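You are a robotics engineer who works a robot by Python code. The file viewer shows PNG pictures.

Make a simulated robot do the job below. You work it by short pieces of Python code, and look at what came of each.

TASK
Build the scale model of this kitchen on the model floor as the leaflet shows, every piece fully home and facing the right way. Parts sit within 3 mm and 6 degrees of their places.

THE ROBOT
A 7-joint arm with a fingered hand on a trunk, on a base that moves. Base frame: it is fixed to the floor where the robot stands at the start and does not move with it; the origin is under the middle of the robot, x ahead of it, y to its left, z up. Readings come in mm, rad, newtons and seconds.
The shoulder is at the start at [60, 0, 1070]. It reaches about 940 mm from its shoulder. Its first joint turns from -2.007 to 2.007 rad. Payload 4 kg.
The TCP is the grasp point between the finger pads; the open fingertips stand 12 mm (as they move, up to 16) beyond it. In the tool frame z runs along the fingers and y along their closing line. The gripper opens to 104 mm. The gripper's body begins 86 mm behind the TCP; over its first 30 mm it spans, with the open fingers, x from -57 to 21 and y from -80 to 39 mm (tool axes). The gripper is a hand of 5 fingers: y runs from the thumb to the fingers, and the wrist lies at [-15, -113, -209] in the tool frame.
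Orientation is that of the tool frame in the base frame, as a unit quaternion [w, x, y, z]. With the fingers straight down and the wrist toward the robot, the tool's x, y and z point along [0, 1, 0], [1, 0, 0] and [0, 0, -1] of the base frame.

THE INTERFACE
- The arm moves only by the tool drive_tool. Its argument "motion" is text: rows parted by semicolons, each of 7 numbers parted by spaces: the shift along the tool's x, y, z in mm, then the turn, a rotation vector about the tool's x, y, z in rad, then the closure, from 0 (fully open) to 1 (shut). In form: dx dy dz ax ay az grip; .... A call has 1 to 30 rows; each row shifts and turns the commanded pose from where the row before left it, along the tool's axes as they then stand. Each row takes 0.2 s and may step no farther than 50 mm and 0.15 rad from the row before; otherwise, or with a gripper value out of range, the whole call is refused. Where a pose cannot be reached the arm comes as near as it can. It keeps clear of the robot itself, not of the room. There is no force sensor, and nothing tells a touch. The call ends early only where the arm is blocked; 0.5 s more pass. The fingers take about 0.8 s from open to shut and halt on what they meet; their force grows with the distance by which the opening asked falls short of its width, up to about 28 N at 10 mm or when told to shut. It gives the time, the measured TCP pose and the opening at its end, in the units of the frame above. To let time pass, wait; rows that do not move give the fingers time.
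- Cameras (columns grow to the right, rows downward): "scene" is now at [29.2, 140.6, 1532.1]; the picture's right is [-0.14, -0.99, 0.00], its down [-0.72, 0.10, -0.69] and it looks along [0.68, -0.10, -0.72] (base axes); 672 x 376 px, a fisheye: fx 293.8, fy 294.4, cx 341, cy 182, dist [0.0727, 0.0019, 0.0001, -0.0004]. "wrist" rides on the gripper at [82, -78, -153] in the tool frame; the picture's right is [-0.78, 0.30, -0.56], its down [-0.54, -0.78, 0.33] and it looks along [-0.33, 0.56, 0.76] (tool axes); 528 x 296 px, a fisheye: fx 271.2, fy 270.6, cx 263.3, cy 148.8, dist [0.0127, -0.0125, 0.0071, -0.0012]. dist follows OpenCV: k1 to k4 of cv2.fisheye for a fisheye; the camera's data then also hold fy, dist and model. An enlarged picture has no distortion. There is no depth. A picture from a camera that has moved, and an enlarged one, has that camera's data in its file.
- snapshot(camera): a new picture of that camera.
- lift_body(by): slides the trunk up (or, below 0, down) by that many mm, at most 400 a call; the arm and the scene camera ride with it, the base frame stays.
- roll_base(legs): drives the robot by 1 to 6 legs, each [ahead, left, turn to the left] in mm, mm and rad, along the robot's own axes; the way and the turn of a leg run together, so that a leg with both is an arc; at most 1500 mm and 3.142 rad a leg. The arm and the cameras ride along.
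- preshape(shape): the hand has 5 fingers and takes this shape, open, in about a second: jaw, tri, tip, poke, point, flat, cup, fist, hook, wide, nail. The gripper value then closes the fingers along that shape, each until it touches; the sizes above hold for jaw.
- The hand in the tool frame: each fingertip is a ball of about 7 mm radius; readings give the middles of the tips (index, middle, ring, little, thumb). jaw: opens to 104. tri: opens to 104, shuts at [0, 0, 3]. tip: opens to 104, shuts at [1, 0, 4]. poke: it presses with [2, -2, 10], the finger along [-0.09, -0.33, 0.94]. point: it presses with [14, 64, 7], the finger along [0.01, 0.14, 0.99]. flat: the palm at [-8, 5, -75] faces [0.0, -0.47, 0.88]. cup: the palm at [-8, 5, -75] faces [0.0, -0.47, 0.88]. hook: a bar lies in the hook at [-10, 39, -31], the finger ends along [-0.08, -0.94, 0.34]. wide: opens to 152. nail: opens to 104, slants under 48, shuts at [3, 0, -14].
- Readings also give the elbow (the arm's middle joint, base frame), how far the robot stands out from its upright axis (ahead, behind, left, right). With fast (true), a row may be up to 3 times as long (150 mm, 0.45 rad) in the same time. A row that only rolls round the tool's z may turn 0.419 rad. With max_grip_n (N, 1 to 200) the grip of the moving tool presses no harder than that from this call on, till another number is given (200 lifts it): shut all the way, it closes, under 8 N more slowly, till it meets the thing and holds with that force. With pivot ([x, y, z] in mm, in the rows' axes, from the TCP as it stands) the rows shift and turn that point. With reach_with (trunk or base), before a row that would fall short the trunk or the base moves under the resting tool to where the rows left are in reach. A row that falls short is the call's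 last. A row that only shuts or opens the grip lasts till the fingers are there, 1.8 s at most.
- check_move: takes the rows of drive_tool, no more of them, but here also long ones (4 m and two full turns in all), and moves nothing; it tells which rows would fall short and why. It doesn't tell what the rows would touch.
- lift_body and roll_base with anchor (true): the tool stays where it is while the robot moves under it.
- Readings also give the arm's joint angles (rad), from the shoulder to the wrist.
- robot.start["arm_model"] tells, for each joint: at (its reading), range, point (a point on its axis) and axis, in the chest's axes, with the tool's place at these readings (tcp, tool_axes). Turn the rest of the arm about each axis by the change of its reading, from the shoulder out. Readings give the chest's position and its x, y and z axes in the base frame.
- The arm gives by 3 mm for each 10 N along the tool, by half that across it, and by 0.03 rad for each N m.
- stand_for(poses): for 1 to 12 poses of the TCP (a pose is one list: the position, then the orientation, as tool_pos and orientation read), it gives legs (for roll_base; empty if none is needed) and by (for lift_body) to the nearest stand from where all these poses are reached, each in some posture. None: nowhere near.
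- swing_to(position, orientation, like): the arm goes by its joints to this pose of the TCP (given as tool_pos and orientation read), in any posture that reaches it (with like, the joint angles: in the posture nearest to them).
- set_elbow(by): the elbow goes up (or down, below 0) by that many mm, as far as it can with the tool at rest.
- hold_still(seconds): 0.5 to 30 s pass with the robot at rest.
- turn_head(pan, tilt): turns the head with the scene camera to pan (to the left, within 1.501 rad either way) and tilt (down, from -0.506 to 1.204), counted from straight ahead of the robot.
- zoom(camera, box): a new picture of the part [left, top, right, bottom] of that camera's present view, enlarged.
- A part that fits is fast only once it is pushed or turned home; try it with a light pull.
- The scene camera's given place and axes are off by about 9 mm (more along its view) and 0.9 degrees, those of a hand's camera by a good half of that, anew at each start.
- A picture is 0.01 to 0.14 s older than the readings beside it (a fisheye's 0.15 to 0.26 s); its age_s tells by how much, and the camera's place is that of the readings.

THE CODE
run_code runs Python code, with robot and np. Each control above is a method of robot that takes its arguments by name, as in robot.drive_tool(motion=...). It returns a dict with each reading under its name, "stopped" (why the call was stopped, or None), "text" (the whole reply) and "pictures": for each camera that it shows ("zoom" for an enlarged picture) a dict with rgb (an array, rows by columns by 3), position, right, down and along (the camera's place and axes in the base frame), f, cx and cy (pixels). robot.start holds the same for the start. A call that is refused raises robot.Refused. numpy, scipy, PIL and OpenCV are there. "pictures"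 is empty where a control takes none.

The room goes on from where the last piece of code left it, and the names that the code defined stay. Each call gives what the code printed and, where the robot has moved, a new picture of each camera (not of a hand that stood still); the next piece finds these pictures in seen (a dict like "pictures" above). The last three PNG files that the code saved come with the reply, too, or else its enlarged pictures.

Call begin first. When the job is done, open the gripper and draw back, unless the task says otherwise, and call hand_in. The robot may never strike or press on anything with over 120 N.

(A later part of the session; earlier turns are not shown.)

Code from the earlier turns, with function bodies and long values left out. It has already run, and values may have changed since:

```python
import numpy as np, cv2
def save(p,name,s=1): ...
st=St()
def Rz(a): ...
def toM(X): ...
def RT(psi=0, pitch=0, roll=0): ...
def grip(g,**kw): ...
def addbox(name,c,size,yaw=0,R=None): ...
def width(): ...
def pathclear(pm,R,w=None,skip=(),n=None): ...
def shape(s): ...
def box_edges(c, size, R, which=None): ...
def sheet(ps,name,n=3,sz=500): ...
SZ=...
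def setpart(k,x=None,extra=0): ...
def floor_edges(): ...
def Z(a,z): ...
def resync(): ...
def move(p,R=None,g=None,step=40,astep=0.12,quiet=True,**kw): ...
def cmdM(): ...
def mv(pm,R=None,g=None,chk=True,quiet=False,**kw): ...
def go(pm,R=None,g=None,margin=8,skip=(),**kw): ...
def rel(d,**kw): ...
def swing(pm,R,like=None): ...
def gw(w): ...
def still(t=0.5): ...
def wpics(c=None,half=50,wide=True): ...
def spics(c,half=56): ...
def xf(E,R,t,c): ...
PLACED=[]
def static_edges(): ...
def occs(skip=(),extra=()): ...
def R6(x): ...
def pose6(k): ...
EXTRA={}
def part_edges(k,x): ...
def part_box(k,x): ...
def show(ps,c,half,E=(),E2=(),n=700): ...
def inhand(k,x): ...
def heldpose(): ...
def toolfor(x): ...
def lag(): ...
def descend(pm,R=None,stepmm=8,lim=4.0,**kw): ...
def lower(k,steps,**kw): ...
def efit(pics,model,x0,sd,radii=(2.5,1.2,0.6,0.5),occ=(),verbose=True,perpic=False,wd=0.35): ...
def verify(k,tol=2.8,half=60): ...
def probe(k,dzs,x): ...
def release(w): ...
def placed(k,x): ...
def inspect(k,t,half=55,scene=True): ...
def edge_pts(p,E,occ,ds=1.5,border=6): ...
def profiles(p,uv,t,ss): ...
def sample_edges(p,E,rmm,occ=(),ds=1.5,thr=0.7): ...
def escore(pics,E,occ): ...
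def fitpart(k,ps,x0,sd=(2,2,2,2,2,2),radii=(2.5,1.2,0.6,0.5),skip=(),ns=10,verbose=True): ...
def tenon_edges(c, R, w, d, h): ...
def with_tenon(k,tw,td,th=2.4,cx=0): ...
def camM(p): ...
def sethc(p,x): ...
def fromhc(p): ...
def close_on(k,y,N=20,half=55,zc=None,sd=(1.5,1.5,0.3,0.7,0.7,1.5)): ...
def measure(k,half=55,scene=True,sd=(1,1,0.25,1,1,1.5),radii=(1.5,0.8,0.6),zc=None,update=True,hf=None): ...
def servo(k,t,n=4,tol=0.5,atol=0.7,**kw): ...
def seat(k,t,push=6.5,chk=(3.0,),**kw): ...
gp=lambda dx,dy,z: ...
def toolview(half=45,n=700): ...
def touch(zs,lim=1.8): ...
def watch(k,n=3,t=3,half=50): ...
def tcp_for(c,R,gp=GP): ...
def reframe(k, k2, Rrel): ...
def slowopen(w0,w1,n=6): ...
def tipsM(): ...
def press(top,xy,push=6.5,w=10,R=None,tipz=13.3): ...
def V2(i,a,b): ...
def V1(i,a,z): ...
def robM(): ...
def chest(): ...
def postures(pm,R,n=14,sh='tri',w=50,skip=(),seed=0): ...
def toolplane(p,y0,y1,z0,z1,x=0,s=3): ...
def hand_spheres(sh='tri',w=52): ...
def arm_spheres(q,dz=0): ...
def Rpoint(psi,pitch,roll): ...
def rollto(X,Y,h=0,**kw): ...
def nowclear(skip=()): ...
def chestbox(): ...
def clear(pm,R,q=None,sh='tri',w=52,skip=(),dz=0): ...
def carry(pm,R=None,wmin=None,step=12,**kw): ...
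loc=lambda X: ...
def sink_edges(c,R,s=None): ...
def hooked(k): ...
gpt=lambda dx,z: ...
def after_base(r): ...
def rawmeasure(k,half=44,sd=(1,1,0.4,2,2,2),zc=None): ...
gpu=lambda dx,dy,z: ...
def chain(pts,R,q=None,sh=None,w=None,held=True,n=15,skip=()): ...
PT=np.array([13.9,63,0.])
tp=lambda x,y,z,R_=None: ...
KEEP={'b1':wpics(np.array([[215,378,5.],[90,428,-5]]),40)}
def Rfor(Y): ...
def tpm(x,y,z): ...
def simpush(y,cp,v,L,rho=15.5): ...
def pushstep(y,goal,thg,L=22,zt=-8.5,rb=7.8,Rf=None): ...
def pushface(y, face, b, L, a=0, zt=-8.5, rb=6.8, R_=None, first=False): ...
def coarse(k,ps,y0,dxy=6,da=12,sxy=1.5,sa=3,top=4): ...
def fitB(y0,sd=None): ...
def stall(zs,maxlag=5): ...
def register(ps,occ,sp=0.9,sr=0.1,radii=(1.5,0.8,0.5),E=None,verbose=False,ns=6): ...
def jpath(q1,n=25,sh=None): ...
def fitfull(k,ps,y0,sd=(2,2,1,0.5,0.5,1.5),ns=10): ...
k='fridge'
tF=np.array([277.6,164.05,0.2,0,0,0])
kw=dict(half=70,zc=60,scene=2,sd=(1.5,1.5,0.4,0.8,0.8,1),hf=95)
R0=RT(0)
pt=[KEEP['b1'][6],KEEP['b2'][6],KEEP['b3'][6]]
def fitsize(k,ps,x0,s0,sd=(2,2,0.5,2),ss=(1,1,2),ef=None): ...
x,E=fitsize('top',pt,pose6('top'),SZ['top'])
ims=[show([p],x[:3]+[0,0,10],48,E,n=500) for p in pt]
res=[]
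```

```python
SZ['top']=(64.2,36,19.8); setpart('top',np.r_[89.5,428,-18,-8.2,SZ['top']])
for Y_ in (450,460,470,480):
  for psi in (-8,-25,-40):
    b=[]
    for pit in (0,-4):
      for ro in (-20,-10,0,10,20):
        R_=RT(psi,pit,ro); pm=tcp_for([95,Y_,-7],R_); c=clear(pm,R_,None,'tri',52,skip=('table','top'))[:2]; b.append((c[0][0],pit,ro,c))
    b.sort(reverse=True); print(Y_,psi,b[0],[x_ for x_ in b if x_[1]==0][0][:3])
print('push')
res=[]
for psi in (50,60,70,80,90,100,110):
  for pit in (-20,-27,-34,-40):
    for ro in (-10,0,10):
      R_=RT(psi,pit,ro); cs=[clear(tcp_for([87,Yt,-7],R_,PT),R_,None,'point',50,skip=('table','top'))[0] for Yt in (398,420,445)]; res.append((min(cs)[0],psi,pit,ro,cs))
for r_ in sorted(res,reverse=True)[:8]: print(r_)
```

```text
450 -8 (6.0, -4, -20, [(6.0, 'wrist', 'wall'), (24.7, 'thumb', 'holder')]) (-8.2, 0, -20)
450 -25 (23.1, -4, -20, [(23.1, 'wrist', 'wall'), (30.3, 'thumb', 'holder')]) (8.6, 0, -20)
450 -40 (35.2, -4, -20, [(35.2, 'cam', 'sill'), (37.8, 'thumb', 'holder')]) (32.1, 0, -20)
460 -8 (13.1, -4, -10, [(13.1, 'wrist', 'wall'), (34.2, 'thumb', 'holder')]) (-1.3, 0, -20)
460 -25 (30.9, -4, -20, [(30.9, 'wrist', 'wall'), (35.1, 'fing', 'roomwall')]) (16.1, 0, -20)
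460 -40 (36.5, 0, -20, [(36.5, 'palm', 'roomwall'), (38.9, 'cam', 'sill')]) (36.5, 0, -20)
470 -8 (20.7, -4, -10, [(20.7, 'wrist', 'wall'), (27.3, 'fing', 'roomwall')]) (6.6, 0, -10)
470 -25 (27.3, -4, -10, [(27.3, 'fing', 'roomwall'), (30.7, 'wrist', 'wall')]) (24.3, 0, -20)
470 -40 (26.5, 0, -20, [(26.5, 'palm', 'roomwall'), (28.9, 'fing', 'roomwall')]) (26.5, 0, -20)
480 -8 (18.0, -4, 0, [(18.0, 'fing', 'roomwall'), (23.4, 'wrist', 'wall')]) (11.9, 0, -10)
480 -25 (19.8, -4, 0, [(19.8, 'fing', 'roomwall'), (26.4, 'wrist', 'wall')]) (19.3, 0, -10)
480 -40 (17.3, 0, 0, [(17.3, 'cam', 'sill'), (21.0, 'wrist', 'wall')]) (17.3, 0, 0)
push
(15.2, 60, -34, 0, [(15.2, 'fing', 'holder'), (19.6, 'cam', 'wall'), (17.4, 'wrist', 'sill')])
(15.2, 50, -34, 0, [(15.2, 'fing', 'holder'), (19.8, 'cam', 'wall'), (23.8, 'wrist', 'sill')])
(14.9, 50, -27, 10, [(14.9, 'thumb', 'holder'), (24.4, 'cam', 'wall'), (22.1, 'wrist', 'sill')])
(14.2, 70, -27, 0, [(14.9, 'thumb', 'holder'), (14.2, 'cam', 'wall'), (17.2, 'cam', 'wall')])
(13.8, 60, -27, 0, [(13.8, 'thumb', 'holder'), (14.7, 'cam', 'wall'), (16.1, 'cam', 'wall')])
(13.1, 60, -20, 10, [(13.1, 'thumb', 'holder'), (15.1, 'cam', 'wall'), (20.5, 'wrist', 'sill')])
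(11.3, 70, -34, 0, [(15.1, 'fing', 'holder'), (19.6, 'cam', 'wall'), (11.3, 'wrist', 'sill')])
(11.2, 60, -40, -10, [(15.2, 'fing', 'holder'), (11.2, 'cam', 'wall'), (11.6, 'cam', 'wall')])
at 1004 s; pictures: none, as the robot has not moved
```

```python
go([200,130,260],RT(0),quiet=True); print({k_:v for k_,v in st.r.items() if 'stand' in k_ or 'out' in k_})
after_base(robot.lift_body(by=290)); rollto(262,-180,0)
shape('point'); Rq=RT(55,-34,0); tq=lambda x,y,z: tcp_for([x,y,z],Rq,PT)
print(np.array(st.r['joint angles']),cmdM())
WP=[[200,330,400],tq(75,415,270),tq(75,410,120),tq(70,400,20),tq(68,400,-6),tq(75,445,-6)]
chain([cmdM()]+WP,[st.cmd[1],RT(25,-20,0)]+[Rq]*5,held=False,skip=('table','top'));
```

```text
{"joints allow a turn about the tool's z of": [2.443, -2.269], 'stands out': [635.0, 276.0, 276.0, 276.0]}
base [ 171.29 -438.09    0.33] chest [ 172.84 -437.66  529.63] tcp [198.35 129.15 546.93] w 58.0
base [ 260.07 -180.97    0.1 ] chest [ 262.71 -178.35  530.03] tcp [290.28 390.   546.23] w 58.0
[-0.11  0.19 -0.26  1.73  0.22  0.59 -0.26] [290.28 390.   546.23]
[200. 330. 400.] e 0.000 [(143.6, 'fing', 'window'), (157.9, 'fing', 'leaflet'), (169.1, 'palm', 'window')] held None q [-0.15  0.43 -0.09  1.79  0.24  0.65 -0.53]
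[125.76 396.43 305.23] e 0.000 [(98.2, 'fing', 'sill'), (116.2, 'palm', 'window'), (121.0, 'fing', 'wall')] held None q [-0.27  0.91 -0.02  1.28  0.06  0.91 -0.73]
[125.76 391.43 155.23] e 0.000 [(28.8, 'palm', 'sill'), (37.6, 'curl', 'sill'), (37.6, 'thumb', 'wall')] held None q [-0.27  1.2  -0.01  1.22  0.07  0.68 -0.74]
[120.76 381.43  55.23] e 0.000 [(18.8, 'fing', 'holder'), (23.6, 'thumb', 'wall'), (30.6, 'palm', 'sill')] held None q [-0.28  1.43 -0.01  1.1   0.07  0.57 -0.74]
[118.76 381.43  29.23] e 0.000 [(17.7, 'fing', 'holder'), (18.4, 'thumb', 'holder'), (21.7, 'cam', 'wall')] held None q [-0.29  1.5  -0.01  1.03  0.07  0.57 -0.73]
[125.76 426.43  29.23] e 0.000 [(20.4, 'cam', 'wall'), (20.5, 'wrist', 'sill'), (26.2, 'thumb', 'holder')] held None q [-0.25  1.6  -0.01  0.79  0.07  0.72 -0.75]
at 1013 s; pictures: scene, wrist
```

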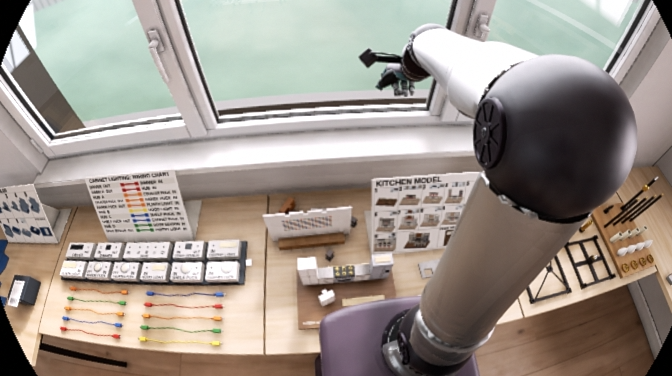

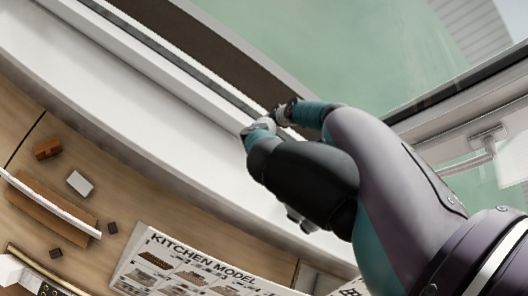

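```python
go(WP[0],RT(25,-20,0),quiet=True)
for p in (tq(75,415,270),tq(75,410,120),tq(70,399,25)): go(p,Rq,quiet=True,step=25,margin=12); print(lag(),nowclear())
def fitT(k,y0,half=55):
    y0=y0.copy(); y0[2]=-17.8; y0[3:5]=0; c=y0[:3]+[0,0,SZ[k][2]*0.7]; ps=wpics(c,half,wide=False); y=fitpart(k,ps,coarse(k,ps,y0),(1,1,0.4,0,0,1),(1,0.6),ns=2); fitT.I=show(ps,c,60,part_edges(k,y),n=500); fitT.ps=ps; return y
k='top'; yT=fitT(k,pose6(k)); print(tipsM()[0]); fitT.I.save('a.png')
```

```text
[-1.38 -1.39  1.3 ] [(100.2, 'fing', 'sill'), (117.4, 'palm', 'window'), (121.5, 'fing', 'wall')]
[-1.77 -1.87  0.3 ] [(31.1, 'palm', 'sill'), (35.9, 'thumb', 'wall'), (40.2, 'curl', 'sill')]
[-0.04 -1.8   0.5 ] [(18.5, 'fing', 'holder'), (19.5, 'fing', 'top'), (20.5, 'thumb', 'wall')]
fit top [ 90.15 425.92 -17.84   0.     0.    -8.52] n 33 med 0.09 score 2.42
[ 70.65 396.76  26.74]
at 1020 s; pictures: scene, wrist, a.png
```

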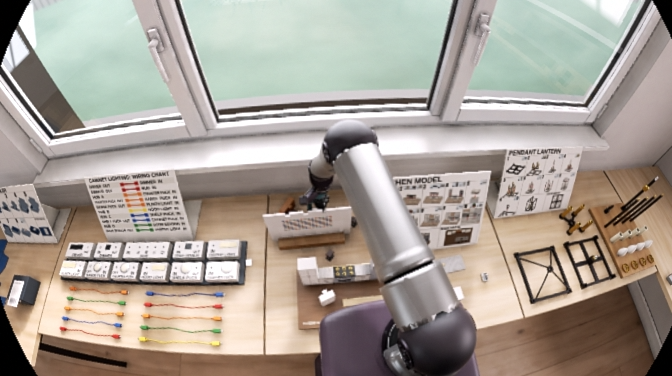

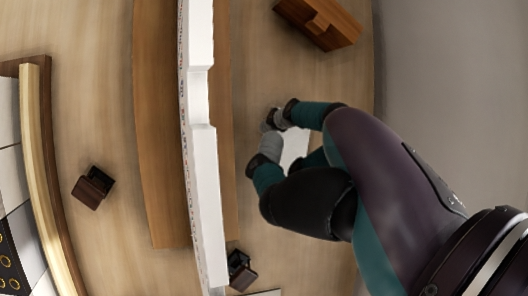

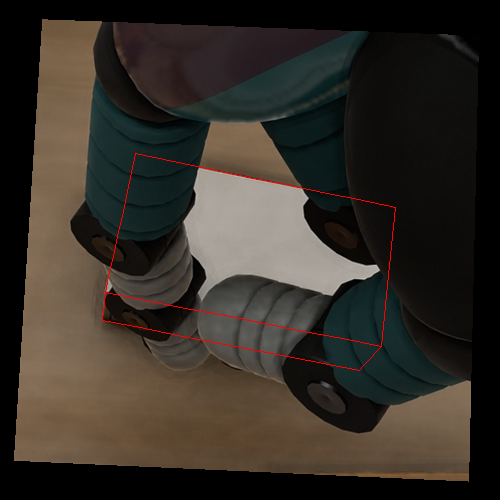

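```python
KEEP['w1']=wpics(np.array([[118,252,5.],[215,378,5],[-33,454,5]]),28)
descend(tq(68,397,-7),Rq,stepmm=8); print(tipsM()[0],nowclear(('table',)))
z=simpush(pose6('top'),np.array([68,411.]),np.array([0.15,0.99]),28,rho=24); print(z)
for t in (0.5,1.0):
    p=tq(68+5*t,397+35*t,-7); print(pathclear(p,Rq,skip=('table','top'))[:2]); mv(p,Rq,step=2.5,quiet=True,chk=False); print(lag())
mv(tq(72,426,-7),step=3,quiet=True,chk=False); go(tq(55,415,60),Rq,step=12,quiet=True,skip=('top','table'))
r=robot.snapshot(camera='wrist'); save(r['pictures']['wrist'],'a.png',2)
```

```text
down at [119.15 375.01  28.73] lag [ 0.4  -3.42  0.5 ]
[ 69.08 393.13  -5.26] [(8.2, 'fing', 'top'), (11.5, 'fing', 'holder'), (14.6, 'thumb', 'holder')]
[ 99.14 444.07 -18.     0.     0.   -35.33]
[(19.5, 'cam', 'wall'), (20.4, 'thumb', 'holder')]
[ 0.03 -1.64  1.4 ]
[(20.5, 'cam', 'wall'), (33.5, 'wrist', 'sill')]
[-0.51 -1.35  2.  ]
at 1031 s; pictures: scene, wrist, a.png
```

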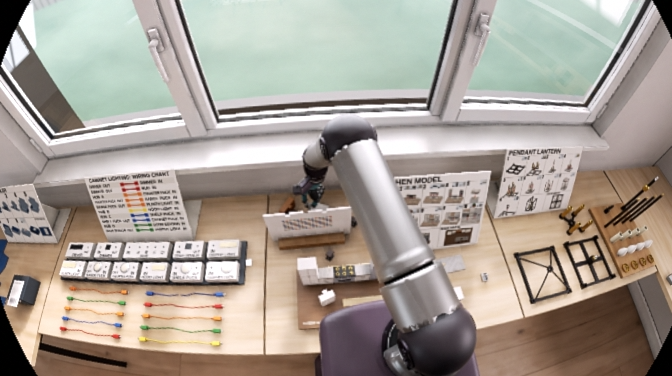

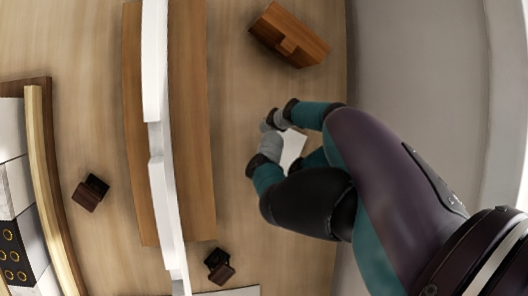

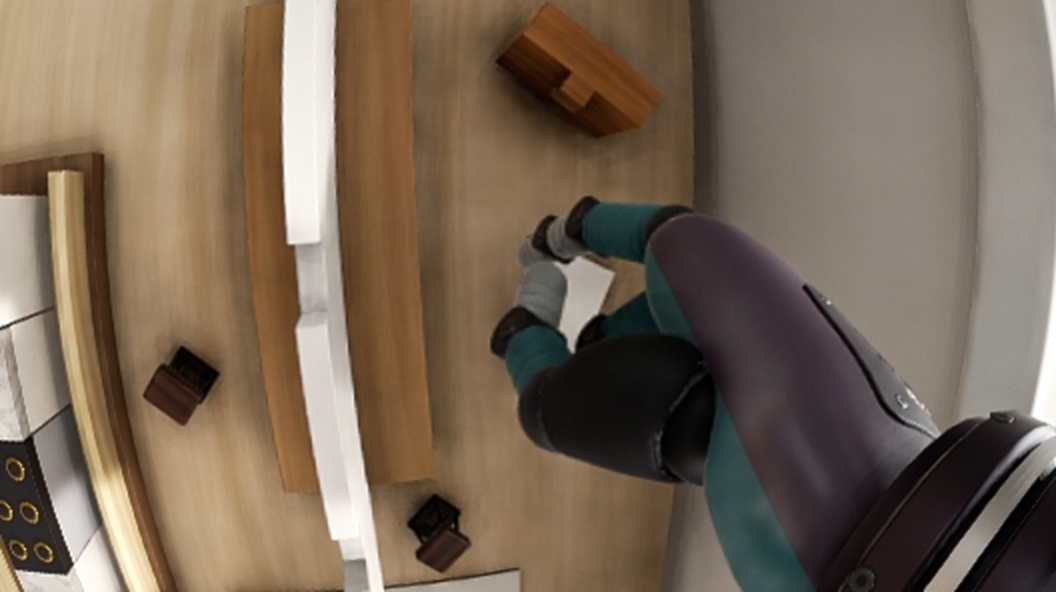

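```python
KEEP['w2']=wpics(np.array([[118,252,5.],[215,378,5],[-33,454,5]]),32)
go(tq(150,420,70),Rq,quiet=True,step=20); print(nowclear())
yT=fitT(k,np.array([98,442,-18,0,0,-30.])); fitT.I.save('a.png')
KEEP['w3']=wpics(np.array([[118,252,5.],[215,378,5],[-33,454,5]]),32)
```

```text
[(24.1, 'palm', 'sill'), (39.6, 'curl', 'sill'), (42.4, 'thumb', 'wall')]
fit top [101.16 446.92 -18.23   0.     0.   -24.22] n 165 med 0.05 score 2.18
at 1033 s; pictures: scene, wrist, a.png
```

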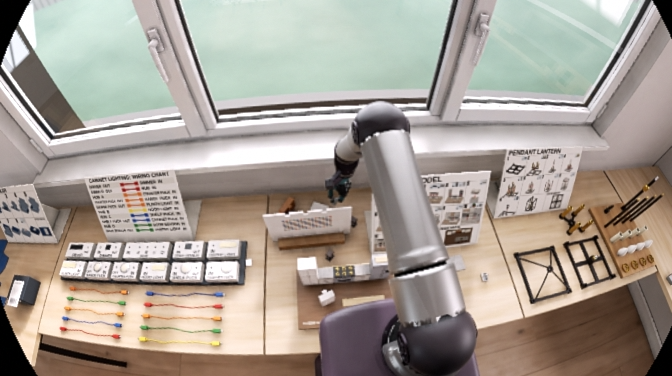

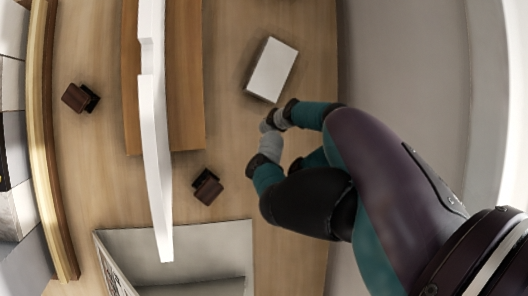

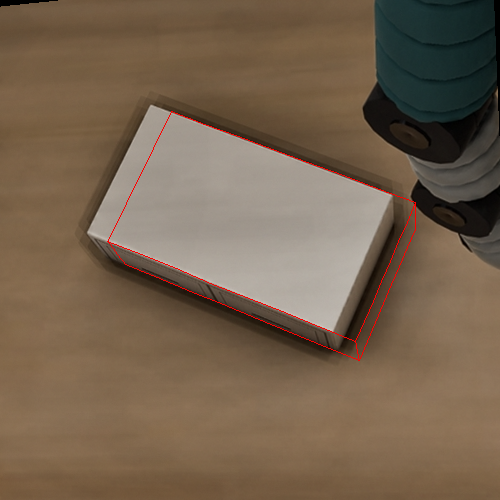

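```python
yT=fitT(k,np.array([95.7,449.4,-18,0,0,-24.])); setpart(k,np.r_[yT[:2],-18,yT[5],SZ[k]])
n=-Rz(yT[5])[:2,1]; ex=Rz(yT[5])[:2,0]; s=yT[:2]+n*(18+9.5)-ex*25; Rq=RT(48,-32,0)
a=np.r_[s+n*7+[0,1.5],-7]; b=np.r_[s-n*16+[0,1.5],-7]
chain([cmdM(),tq(a[0],a[1],30),tq(*a),tq(*b)],[st.cmd[1],Rq,Rq,Rq],held=False,skip=('table',))
go(tq(a[0],a[1],30),Rq,quiet=True,step=20,margin=12); descend(tq(*a),Rq,stepmm=9)
go(tq(*b),Rq,step=2.5,quiet=True,skip=('top','table'),margin=10); print(lag())
mv(tq(*(b+np.r_[n*6,0])),step=3,quiet=True,chk=False); go(tq(b[0]-3,b[1]-20,40),Rq,step=12,quiet=True,skip=('top','table'),margin=10)
go(tq(165,425,70),Rq,quiet=True,step=20,skip=('top',)); yT=fitT(k,np.array([100,458,-18,0,0,-35.])); fitT.I.save('a.png')
```

```text
fit top [ 95.77 449.34 -18.22   0.     0.   -24.16] n 231 med 0.03 score 3.26
[107.85 404.17  63.38] e 0.000 [(23.5, 'fing', 'top'), (26.7, 'palm', 'sill'), (42.7, 'thumb', 'wall')] held None q [-0.29  1.44 -0.02  1.04  0.12  0.59 -0.65]
[107.85 404.17  26.38] e 0.000 [(4.8, 'fing', 'top'), (19.6, 'cam', 'wall'), (28.9, 'thumb', 'top')] held None q [-0.29  1.53 -0.02  0.95  0.12  0.58 -0.65]
[117.26 425.16  26.38] e 0.000 [(-13.5, 'fing', 'top'), (22.0, 'thumb', 'top'), (23.1, 'cam', 'wall')] held None q [-0.26  1.58 -0.02  0.84  0.11  0.65 -0.66]
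down at [108.13 404.45  28.33] lag [0.28 0.27 1.95]
[ 0.48 -0.9   0.95]
fit top [ 99.53 458.62 -18.88   0.     0.   -37.3 ] n 221 med 0.06 score 3.20
at 1045 s; pictures: scene, wrist, a.png
```

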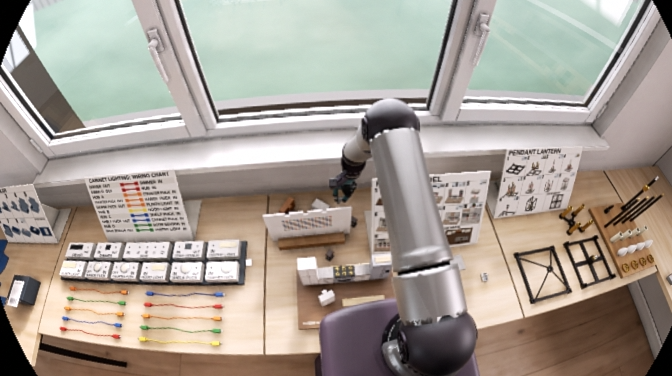

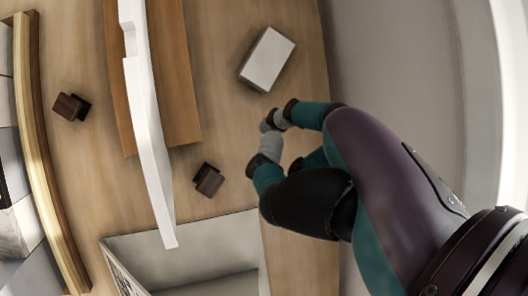

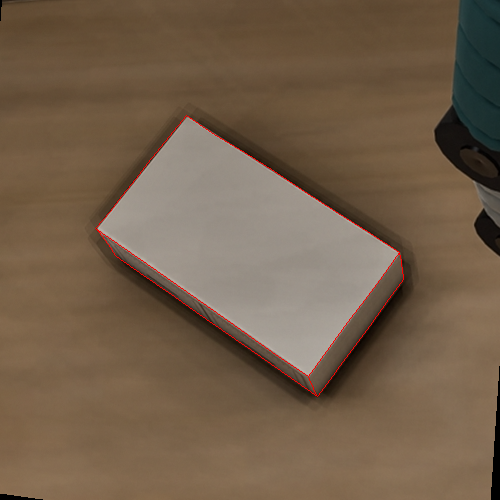

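```python
setpart(k,np.r_[yT[:2],-18,yT[5],SZ[k]])
KEEP['w4']=wpics(np.array([[118,252,5.],[215,378,5]]),32)
go(tq(150,415,130),Rq,quiet=True,margin=12); go(tq(130,405,280),Rq,quiet=True,margin=12)
shape('tri'); grip(gw(54)); still()
Rk=RT(-37.3,0,-10); pg=tcp_for([yT[0],yT[1],-6],Rk); print(pg)
WP=[[105,395,290],[102,405,190],[100,430,70],[pg[0],pg[1]-4,25],pg]
chain([cmdM()]+WP,[Rq]+[Rk]*5,held=False,skip=('table',));
```

```text
[ 99.25 458.83  -2.3 ]
[105. 395. 290.] e 0.000 [(98.9, 'fing', 'sill'), (101.7, 'thumb', 'leaflet'), (104.9, 'fing', 'leaflet')] held None q [-1.1   1.11 -0.92  1.56  0.22  0.64  1.02]
[102. 405. 190.] e 0.000 [(34.8, 'thumb', 'wall'), (49.7, 'fing', 'sill'), (70.3, 'palm', 'sill')] held None q [-1.04  1.33 -0.84  1.45  0.28  0.55  1.1 ]
[100. 430.  70.] e 0.000 [(29.0, 'thumb', 'wall'), (32.2, 'wrist', 'wall'), (34.3, 'palm', 'sill')] held None q [-0.94  1.63 -0.81  1.15  0.32  0.54  1.22]
[ 99.25 454.83  25.  ] e 0.000 [(14.7, 'fing', 'top'), (20.6, 'thumb', 'top'), (27.2, 'cam', 'sill')] held None q [-0.85  1.77 -0.84  0.92  0.32  0.61  1.28]
[ 99.25 458.83  -2.3 ] e 0.000 [(7.7, 'fing', 'top'), (8.7, 'thumb', 'top'), (20.6, 'wrist', 'wall')] held None q [-0.81  1.85 -0.86  0.81  0.32  0.64  1.32]
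at 1051 s; pictures: scene, wrist, 2563_zoom.png, 2564_zoom.png, 2565_zoom.png
```

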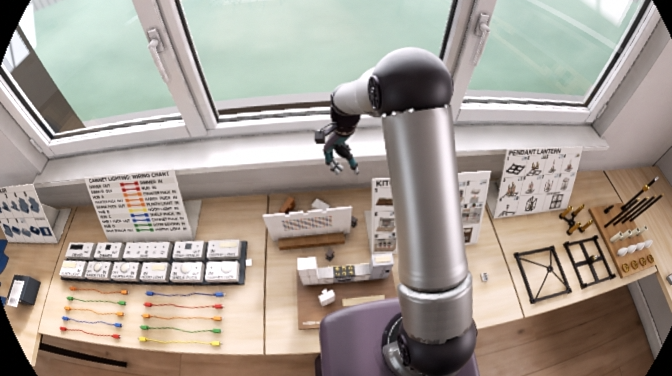

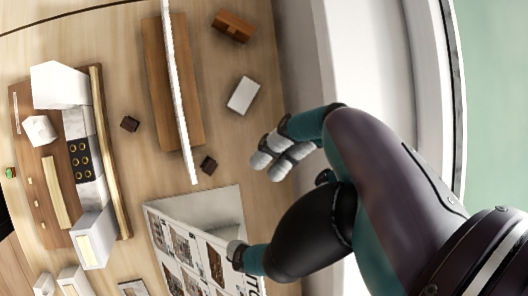

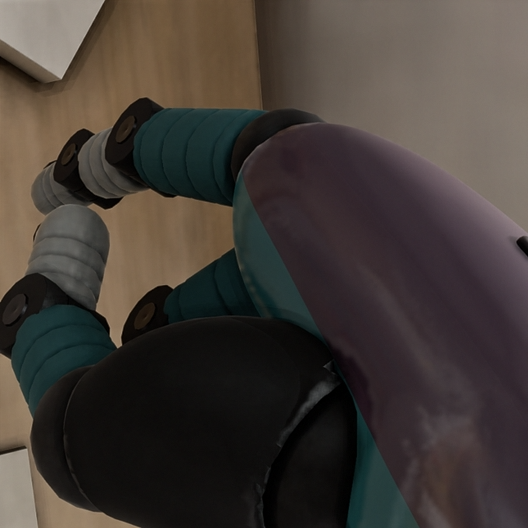

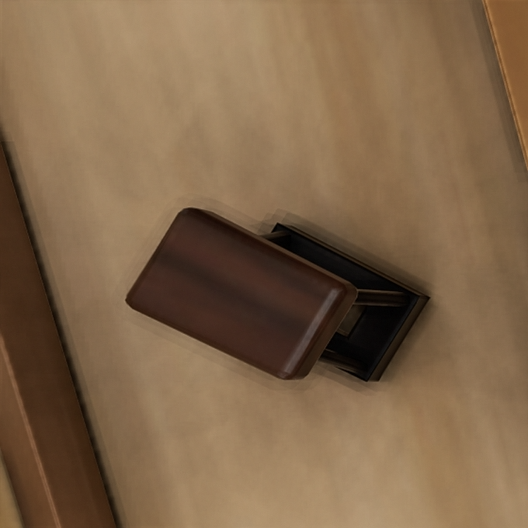

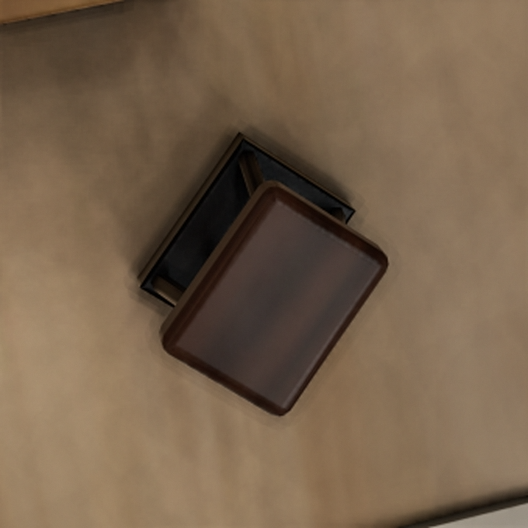

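```python
for p in WP[:4]: go(p,Rk,quiet=True,step=25,margin=12); print(lag(),nowclear()[:2],np.array(st.r['joint angles']))
y=verify(k,tol=4); verify.I.save('a.png'); t_=tipsM(); print((t_[:2].mean(0)+t_[4])/2,cmdM())
```

```text
[-0.73 -0.19  2.03] [(100.4, 'fing', 'sill'), (120.0, 'thumb', 'wall')] [-1.1   1.1  -0.92  1.56  0.21  0.64  1.03]
[0.12 0.6  2.13] [(36.4, 'thumb', 'wall'), (49.3, 'fing', 'sill')] [-1.03  1.32 -0.84  1.45  0.26  0.55  1.11]
[-0.99 -1.06  1.73] [(32.4, 'wrist', 'wall'), (35.3, 'palm', 'wall')] [-0.93  1.62 -0.8   1.15  0.3   0.54  1.24]
[-0.72 -0.03  1.43] [(15.8, 'fing', 'top'), (21.9, 'thumb', 'top')] [-0.84  1.76 -0.83  0.92  0.29  0.61  1.3 ]
fit top [ 99.2  458.06 -16.78   0.     0.   -37.41] n 200 med 0.05 score 2.68
[ 98.76 454.26  22.99] [ 99.25 454.83  25.  ]
at 1059 s; pictures: scene, wrist, a.png
```

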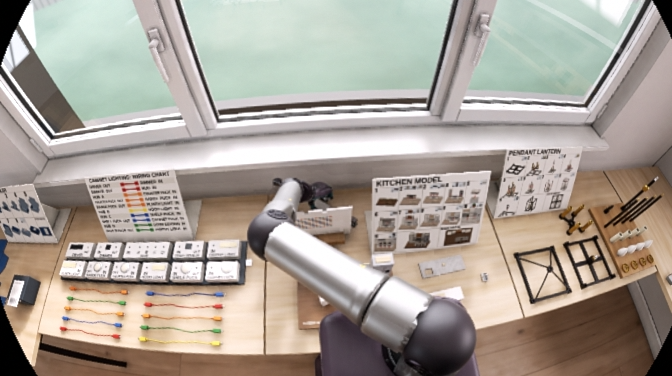

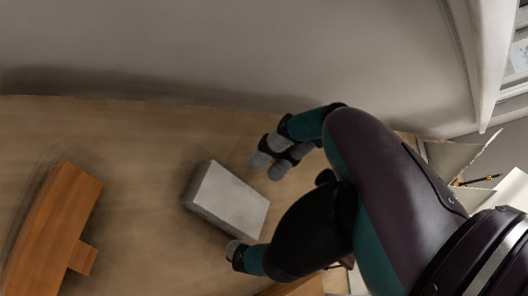

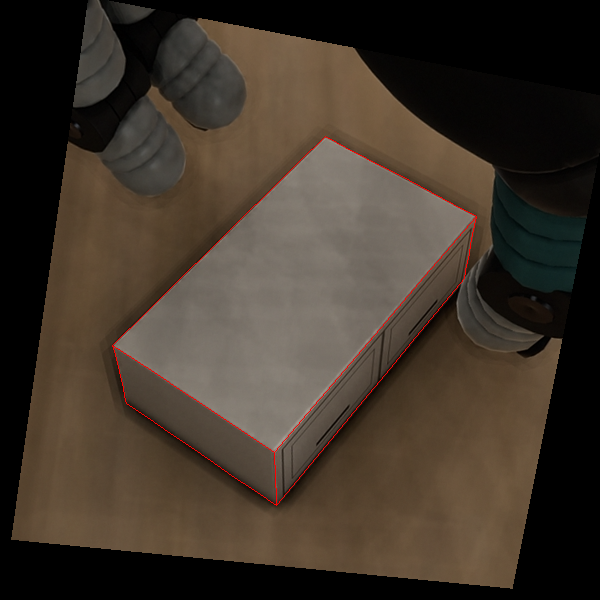

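```python
KEEP['h1']=wpics(np.array([[-33,454,15.]]),70)
pg=np.array([99.8,458.8,-3.6]); mv([pg[0],pg[1],18],quiet=True,chk=False,step=5); descend(pg,Rk,stepmm=6); print(tipsM()[[0,1,4]])
y[2]=-17.5; x=close_on(k,y,N=15,half=55); I1=close_on.I; inhand(k,x-np.r_[lag(),0,0,0])
rel([0,0,12],step=4,quiet=True,chk=False); print(width(),lag())
x=watch(k,n=2,t=1.5); print(heldpose()); sheet([I1,watch.I],'a.png',2,600)
```

```text
down at [100.54 457.37  -0.67] lag [ 0.74 -1.43  2.93]
[[114.9  489.69  -5.6 ]
 [128.52 478.8   -2.53]
 [ 79.98 429.17  -3.75]]
w 30.7 [[9.2, 22.9, 4.1], [-9.0, 20.0, 3.8], [-24.8, -6.7, -64.4], [-36.7, -6.7, -68.5], [0.1, -24.2, 3.0]]
fit top [ 98.91 457.52 -17.06  -0.62   0.3  -38.1 ] n 136 med 0.03 score 2.84
30.7 [ 0.   -0.3   2.43]
fit top [ 96.19 460.09  -5.76  -0.32   0.28 -39.37] n 126 med 0.02 score 3.03
  w 30.7 [[9.2, 22.9, 4.1], [-8.1, 20.6, 4.2], [0.2, -23.2, 3.2]]
fit top [ 96.24 459.98  -5.61  -0.38   0.27 -39.05] n 125 med 0.02 score 3.03
  w 30.7 [[9.2, 22.9, 4.1], [-8.1, 20.6, 4.2], [0.2, -23.2, 3.2]]
[ 98.19 459.04  -7.79  -0.62   0.3  -38.1 ]
at 1069 s; pictures: scene, wrist, a.png
```

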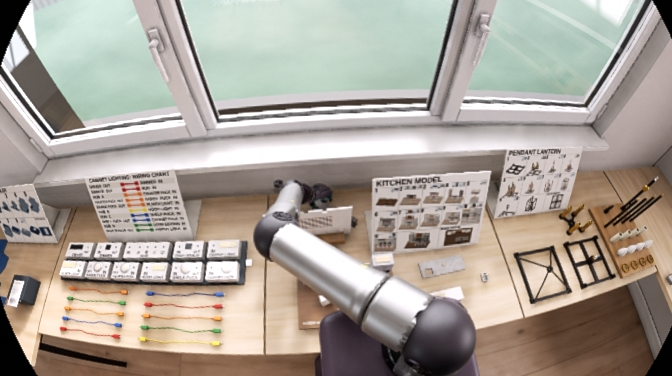

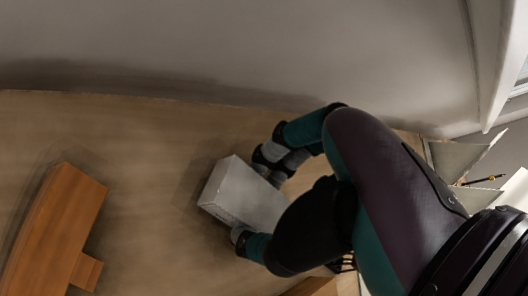

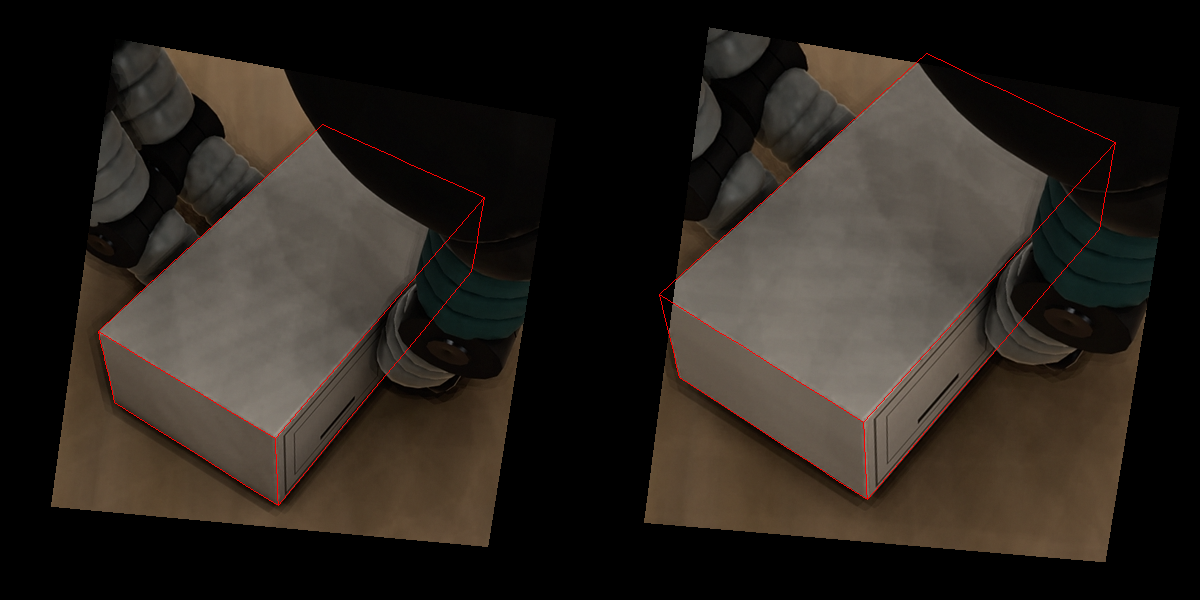

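```python
inhand(k,x-np.r_[lag(),0,0,0]); WP=[[99,452,28],[100,430,75],[102,405,210],[150,300,235]]
chain([cmdM()]+WP,Rk,skip=('table',))
for p in WP: carry(p,Rk,quiet=True,step=14,margin=12,skip=('table',)); print(lag(),width())
rollto(200,-410,0.1,anchor=True); after_base(robot.lift_body(by=-250,anchor=True)); print(np.array(st.r['joint angles']),toM(st.r['elbow']),nowclear())
x=rawmeasure(k,half=55); inhand(k,x-np.r_[lag(),0,0,0]); tT=np.array([277.4,164.1,134.9,0,0,0]); pm,R_=toolfor(tT+[0,0,25,0,0,0])
chain([cmdM(),[250,190,220],pm],[st.cmd[1],R_,R_]); rawmeasure.I.save('a.png')
```

```text
[ 99. 452.  28.] e 0.000 [(28.3, 'cam', 'sill'), (28.5, 'wrist', 'wall'), (37.1, 'fore', 'wall')] held (42.1, 'holder') q [-0.85  1.76 -0.82  0.94  0.29  0.6   1.29]
[100. 430.  75.] e 0.000 [(29.9, 'wrist', 'wall'), (34.8, 'cam', 'sill'), (36.2, 'palm', 'sill')] held (38.3, 'holder') q [-0.93  1.61 -0.8   1.16  0.29  0.54  1.24]
[102. 405. 210.] e 0.000 [(32.9, 'palm', 'sill'), (39.8, 'fing', 'sill'), (40.6, 'thumb', 'wall')] held (34.1, 'wall') q [-1.03  1.28 -0.84  1.47  0.24  0.56  1.11]
[150. 300. 235.] e 0.000 [(44.8, 'thumb', 'wall'), (51.4, 'fing', 'wall'), (71.7, 'fing', 'sill')] held (35.5, 'wall') q [-1.21  1.1  -0.86  1.92  0.24  0.35  1.09]
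[ 0.53 -0.87  2.33] 30.7
[0.36 0.55 1.53] 30.7
[-0.99 -1.28  2.43] 29.6
[-2.07 -0.09  0.63] 29.6
base [ 203.69 -409.75    0.91] chest [ 201.25 -401.67  529.03] tcp [141.83 301.09 237.53] w 29.7
base [ 203.71 -409.65    0.79] chest [ 202.86 -403.02  280.13] tcp [140.19 302.34 237.83] w 29.2
[-0.65  0.92 -0.88  1.03  0.12  1.01  0.7 ] [  32.01 -127.36  493.43] [(62.3, 'fing', 'wall'), (80.8, 'thumb', 'wall'), (107.0, 'fing', 'leaflet')]
fit top [139.58 301.57 222.37  -1.19  -0.73 -37.82] n 129 med 0.02 score 2.83
[250. 190. 220.] e 0.000 [(63.6, 'fing', 'wall'), (69.9, 'thumb', 'fridge'), (74.3, 'fing', 'fridge')] held (57.1, 'wall') q [-0.24  0.37 -0.4   1.78  0.21  0.34 -0.31]
[277.6  164.77 175.38] e 0.000 [(24.3, 'fing', 'fridge'), (25.4, 'thumb', 'fridge'), (68.9, 'curl', 'fridge')] held (20.5, 'fridge') q [-0.04  0.38 -0.24  1.9   0.3   0.19 -0.48]
at 1086 s; pictures: scene, wrist, a.png
```

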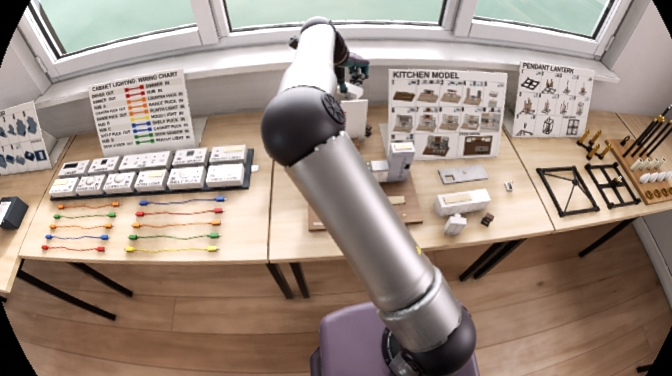

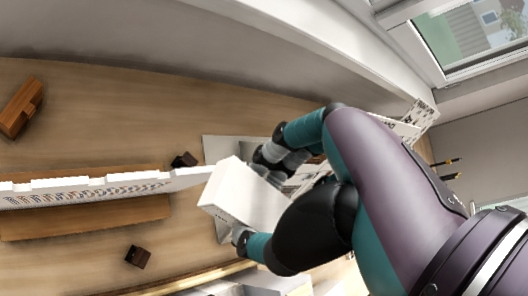

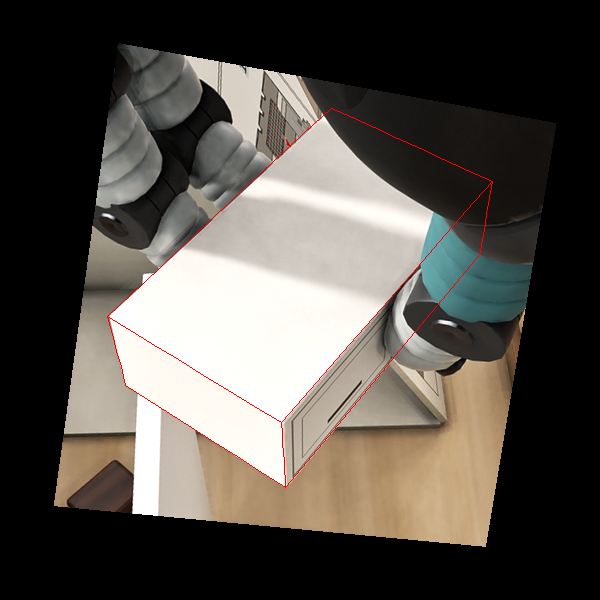

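```python
carry([250,190,220],R_,quiet=True,step=15); after_base(robot.lift_body(by=-60,anchor=True))
x=rawmeasure(k,half=55); inhand(k,x-np.r_[lag(),0,0,0]); pm,R_=toolfor(tT+[0,0,25,0,0,0]); carry(pm,R_,step=10)
kw=dict(half=55,scene=2,sd=(1,1,0.4,1.2,1.2,1.2))
x=servo(k,tT+[0,0,9,0,0,0],n=4,tol=0.6,**kw); print(width())
```

```text
base [ 203.71 -409.65    0.79] chest [ 204.7  -403.5   218.53] tcp [251.59 190.19 220.13] w 29.3
fit top [248.02 187.03 204.8    0.38   0.11  -0.56] n 147 med 0.02 score 2.97
at [280.4 166.7 175.1] err [-0.5 -0.7 -0.1] rot [-0.2 -0.  -0. ] w 29.3 q [-0.15  0.29 -0.38  1.82  0.26  0.38 -0.44]
meas [279.93 163.56 142.49   0.34  -0.12  -0.16] moved in hand [ 0.23  0.23 -0.31  0.34 -0.03 -0.03] n 335 med 0.10
   err [ 2.53 -0.54 -1.41  0.34 -0.12 -0.16] lag [ 1.8  -0.11 -1.09]
meas [277.35 164.53 144.26   0.68   0.36   0.68] moved in hand [ 0.03  0.51 -0.76  0.25  0.42  0.32] n 327 med 0.07
   err [-0.05  0.43  0.36  0.68  0.36  0.68] lag [ 1.41 -1.54 -1.08]
29.3
at 1096 s; pictures: scene, wrist, a.png
```

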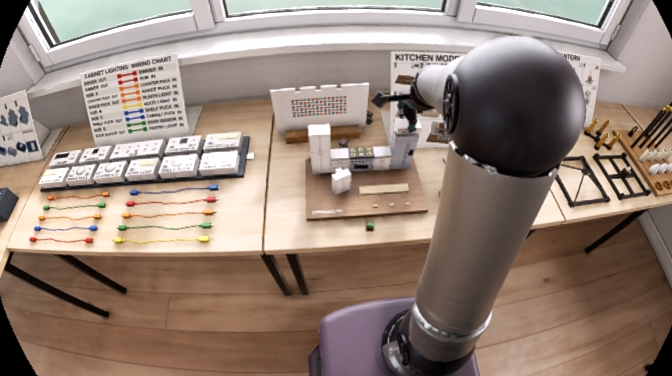

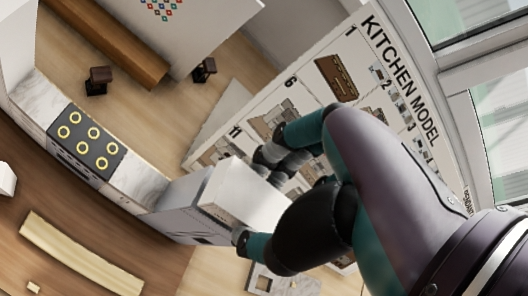

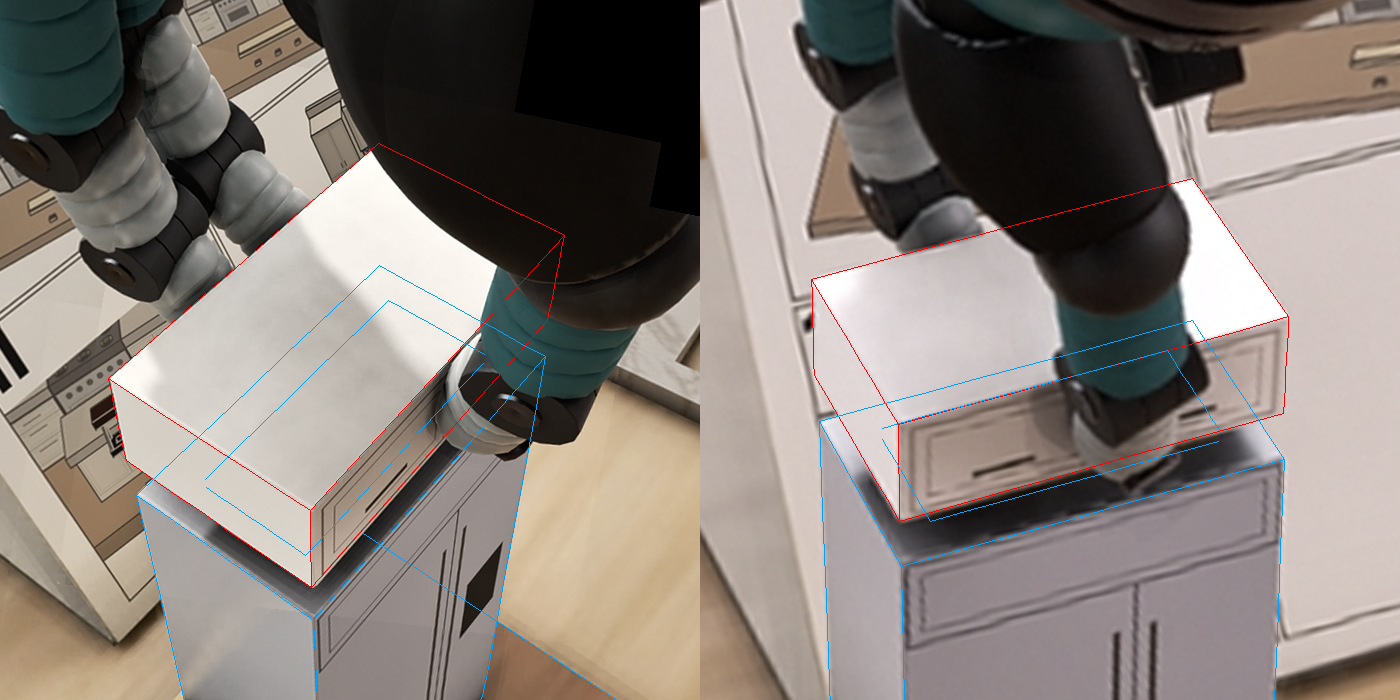

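```python
x=seat(k,tT,push=5,chk=(2.5,),**kw); print(width())
```

```text
meas [277.35 165.11 138.57   0.69  -0.64   0.59] moved in hand [ 0.22 -0.03  0.12 -0.01 -1.11 -0.16] n 278 med 0.05
   entered? [-0.05  1.01  3.67  0.69 -0.64  0.59] lag [ 1.33 -0.28 -0.79]
reg [ 0.31  3.79  0.04 -0.43 -0.16  0.02] n 915 med 0.21 score 2.77
meas [277.43 165.09 135.24  -0.05   0.54   1.23] moved in hand [-0.42  0.1  -0.21 -0.83  1.07  0.67] n 271 med 0.13
   pushed: lag [ 0.47 -1.61  4.11] now [ 0.03  0.99  0.34 -0.05  0.54  1.23] lag [ 0.32 -1.77  0.91]
29.4
at 1101 s; pictures: scene, wrist, a.png
```

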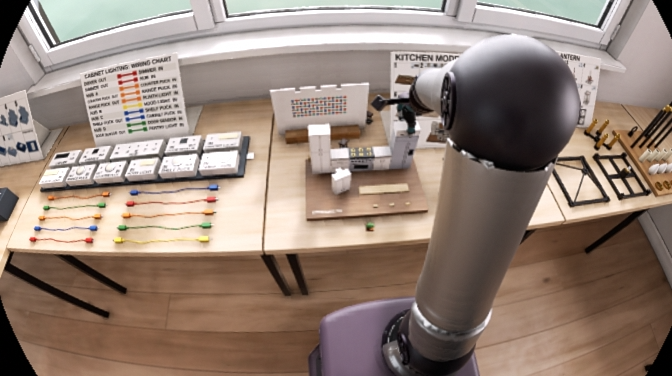

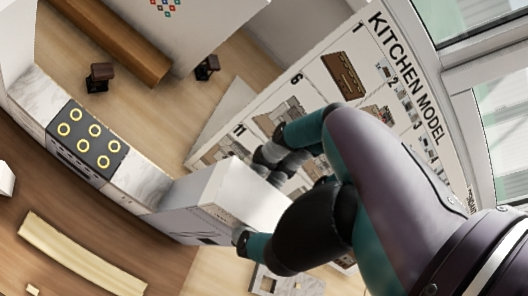

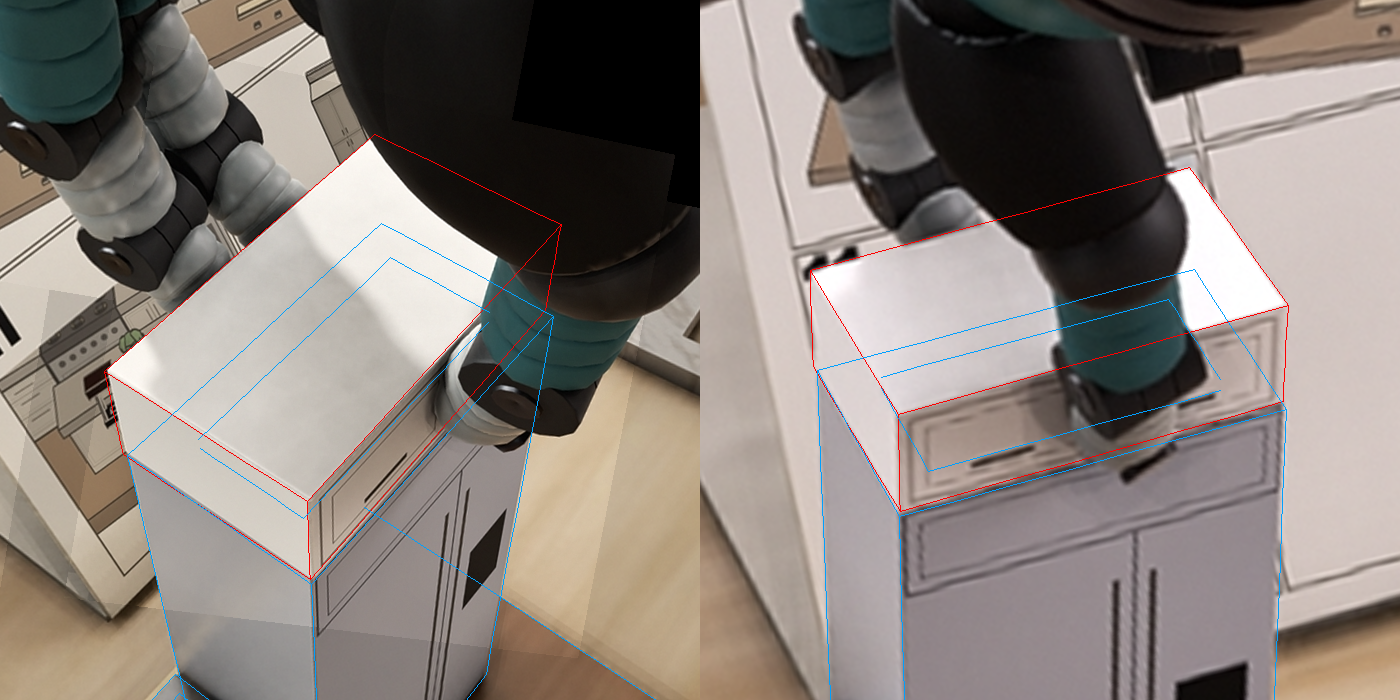

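```python
rel([0,0,0.5],quiet=True,chk=False); slowopen(26,56,n=6); placed(k,tT); EXTRA.pop('fridge',None); addbox('fridge',[277.6,164.05,67.5],(64.2,36,134.7)); rel([0,0,35],step=10,quiet=True,chk=False)
R0=RT(0); grip(gw(10)); still(); mv([278,166,190],R0,quiet=True); press(154.7,[278.5,166.5],R=R0)
rel([-10,-10,20],quiet=True); grip(gw(70)); still()
PLACED.remove(k); x=inspect(k,tT,half=60,scene=True); PLACED.append(k)
```

```text
press: free lag -0.2 (top, lag) [[156.0, 2.3], [155.9, 4.7], [155.9, 7.7]]
fit top [277.63 164.32 134.83  -0.43   0.03   0.04] n 640 med 0.06 score 3.10
   off [ 0.23  0.22 -0.07 -0.43  0.03  0.04]
at 1116 s; pictures: scene, wrist, a.png
```

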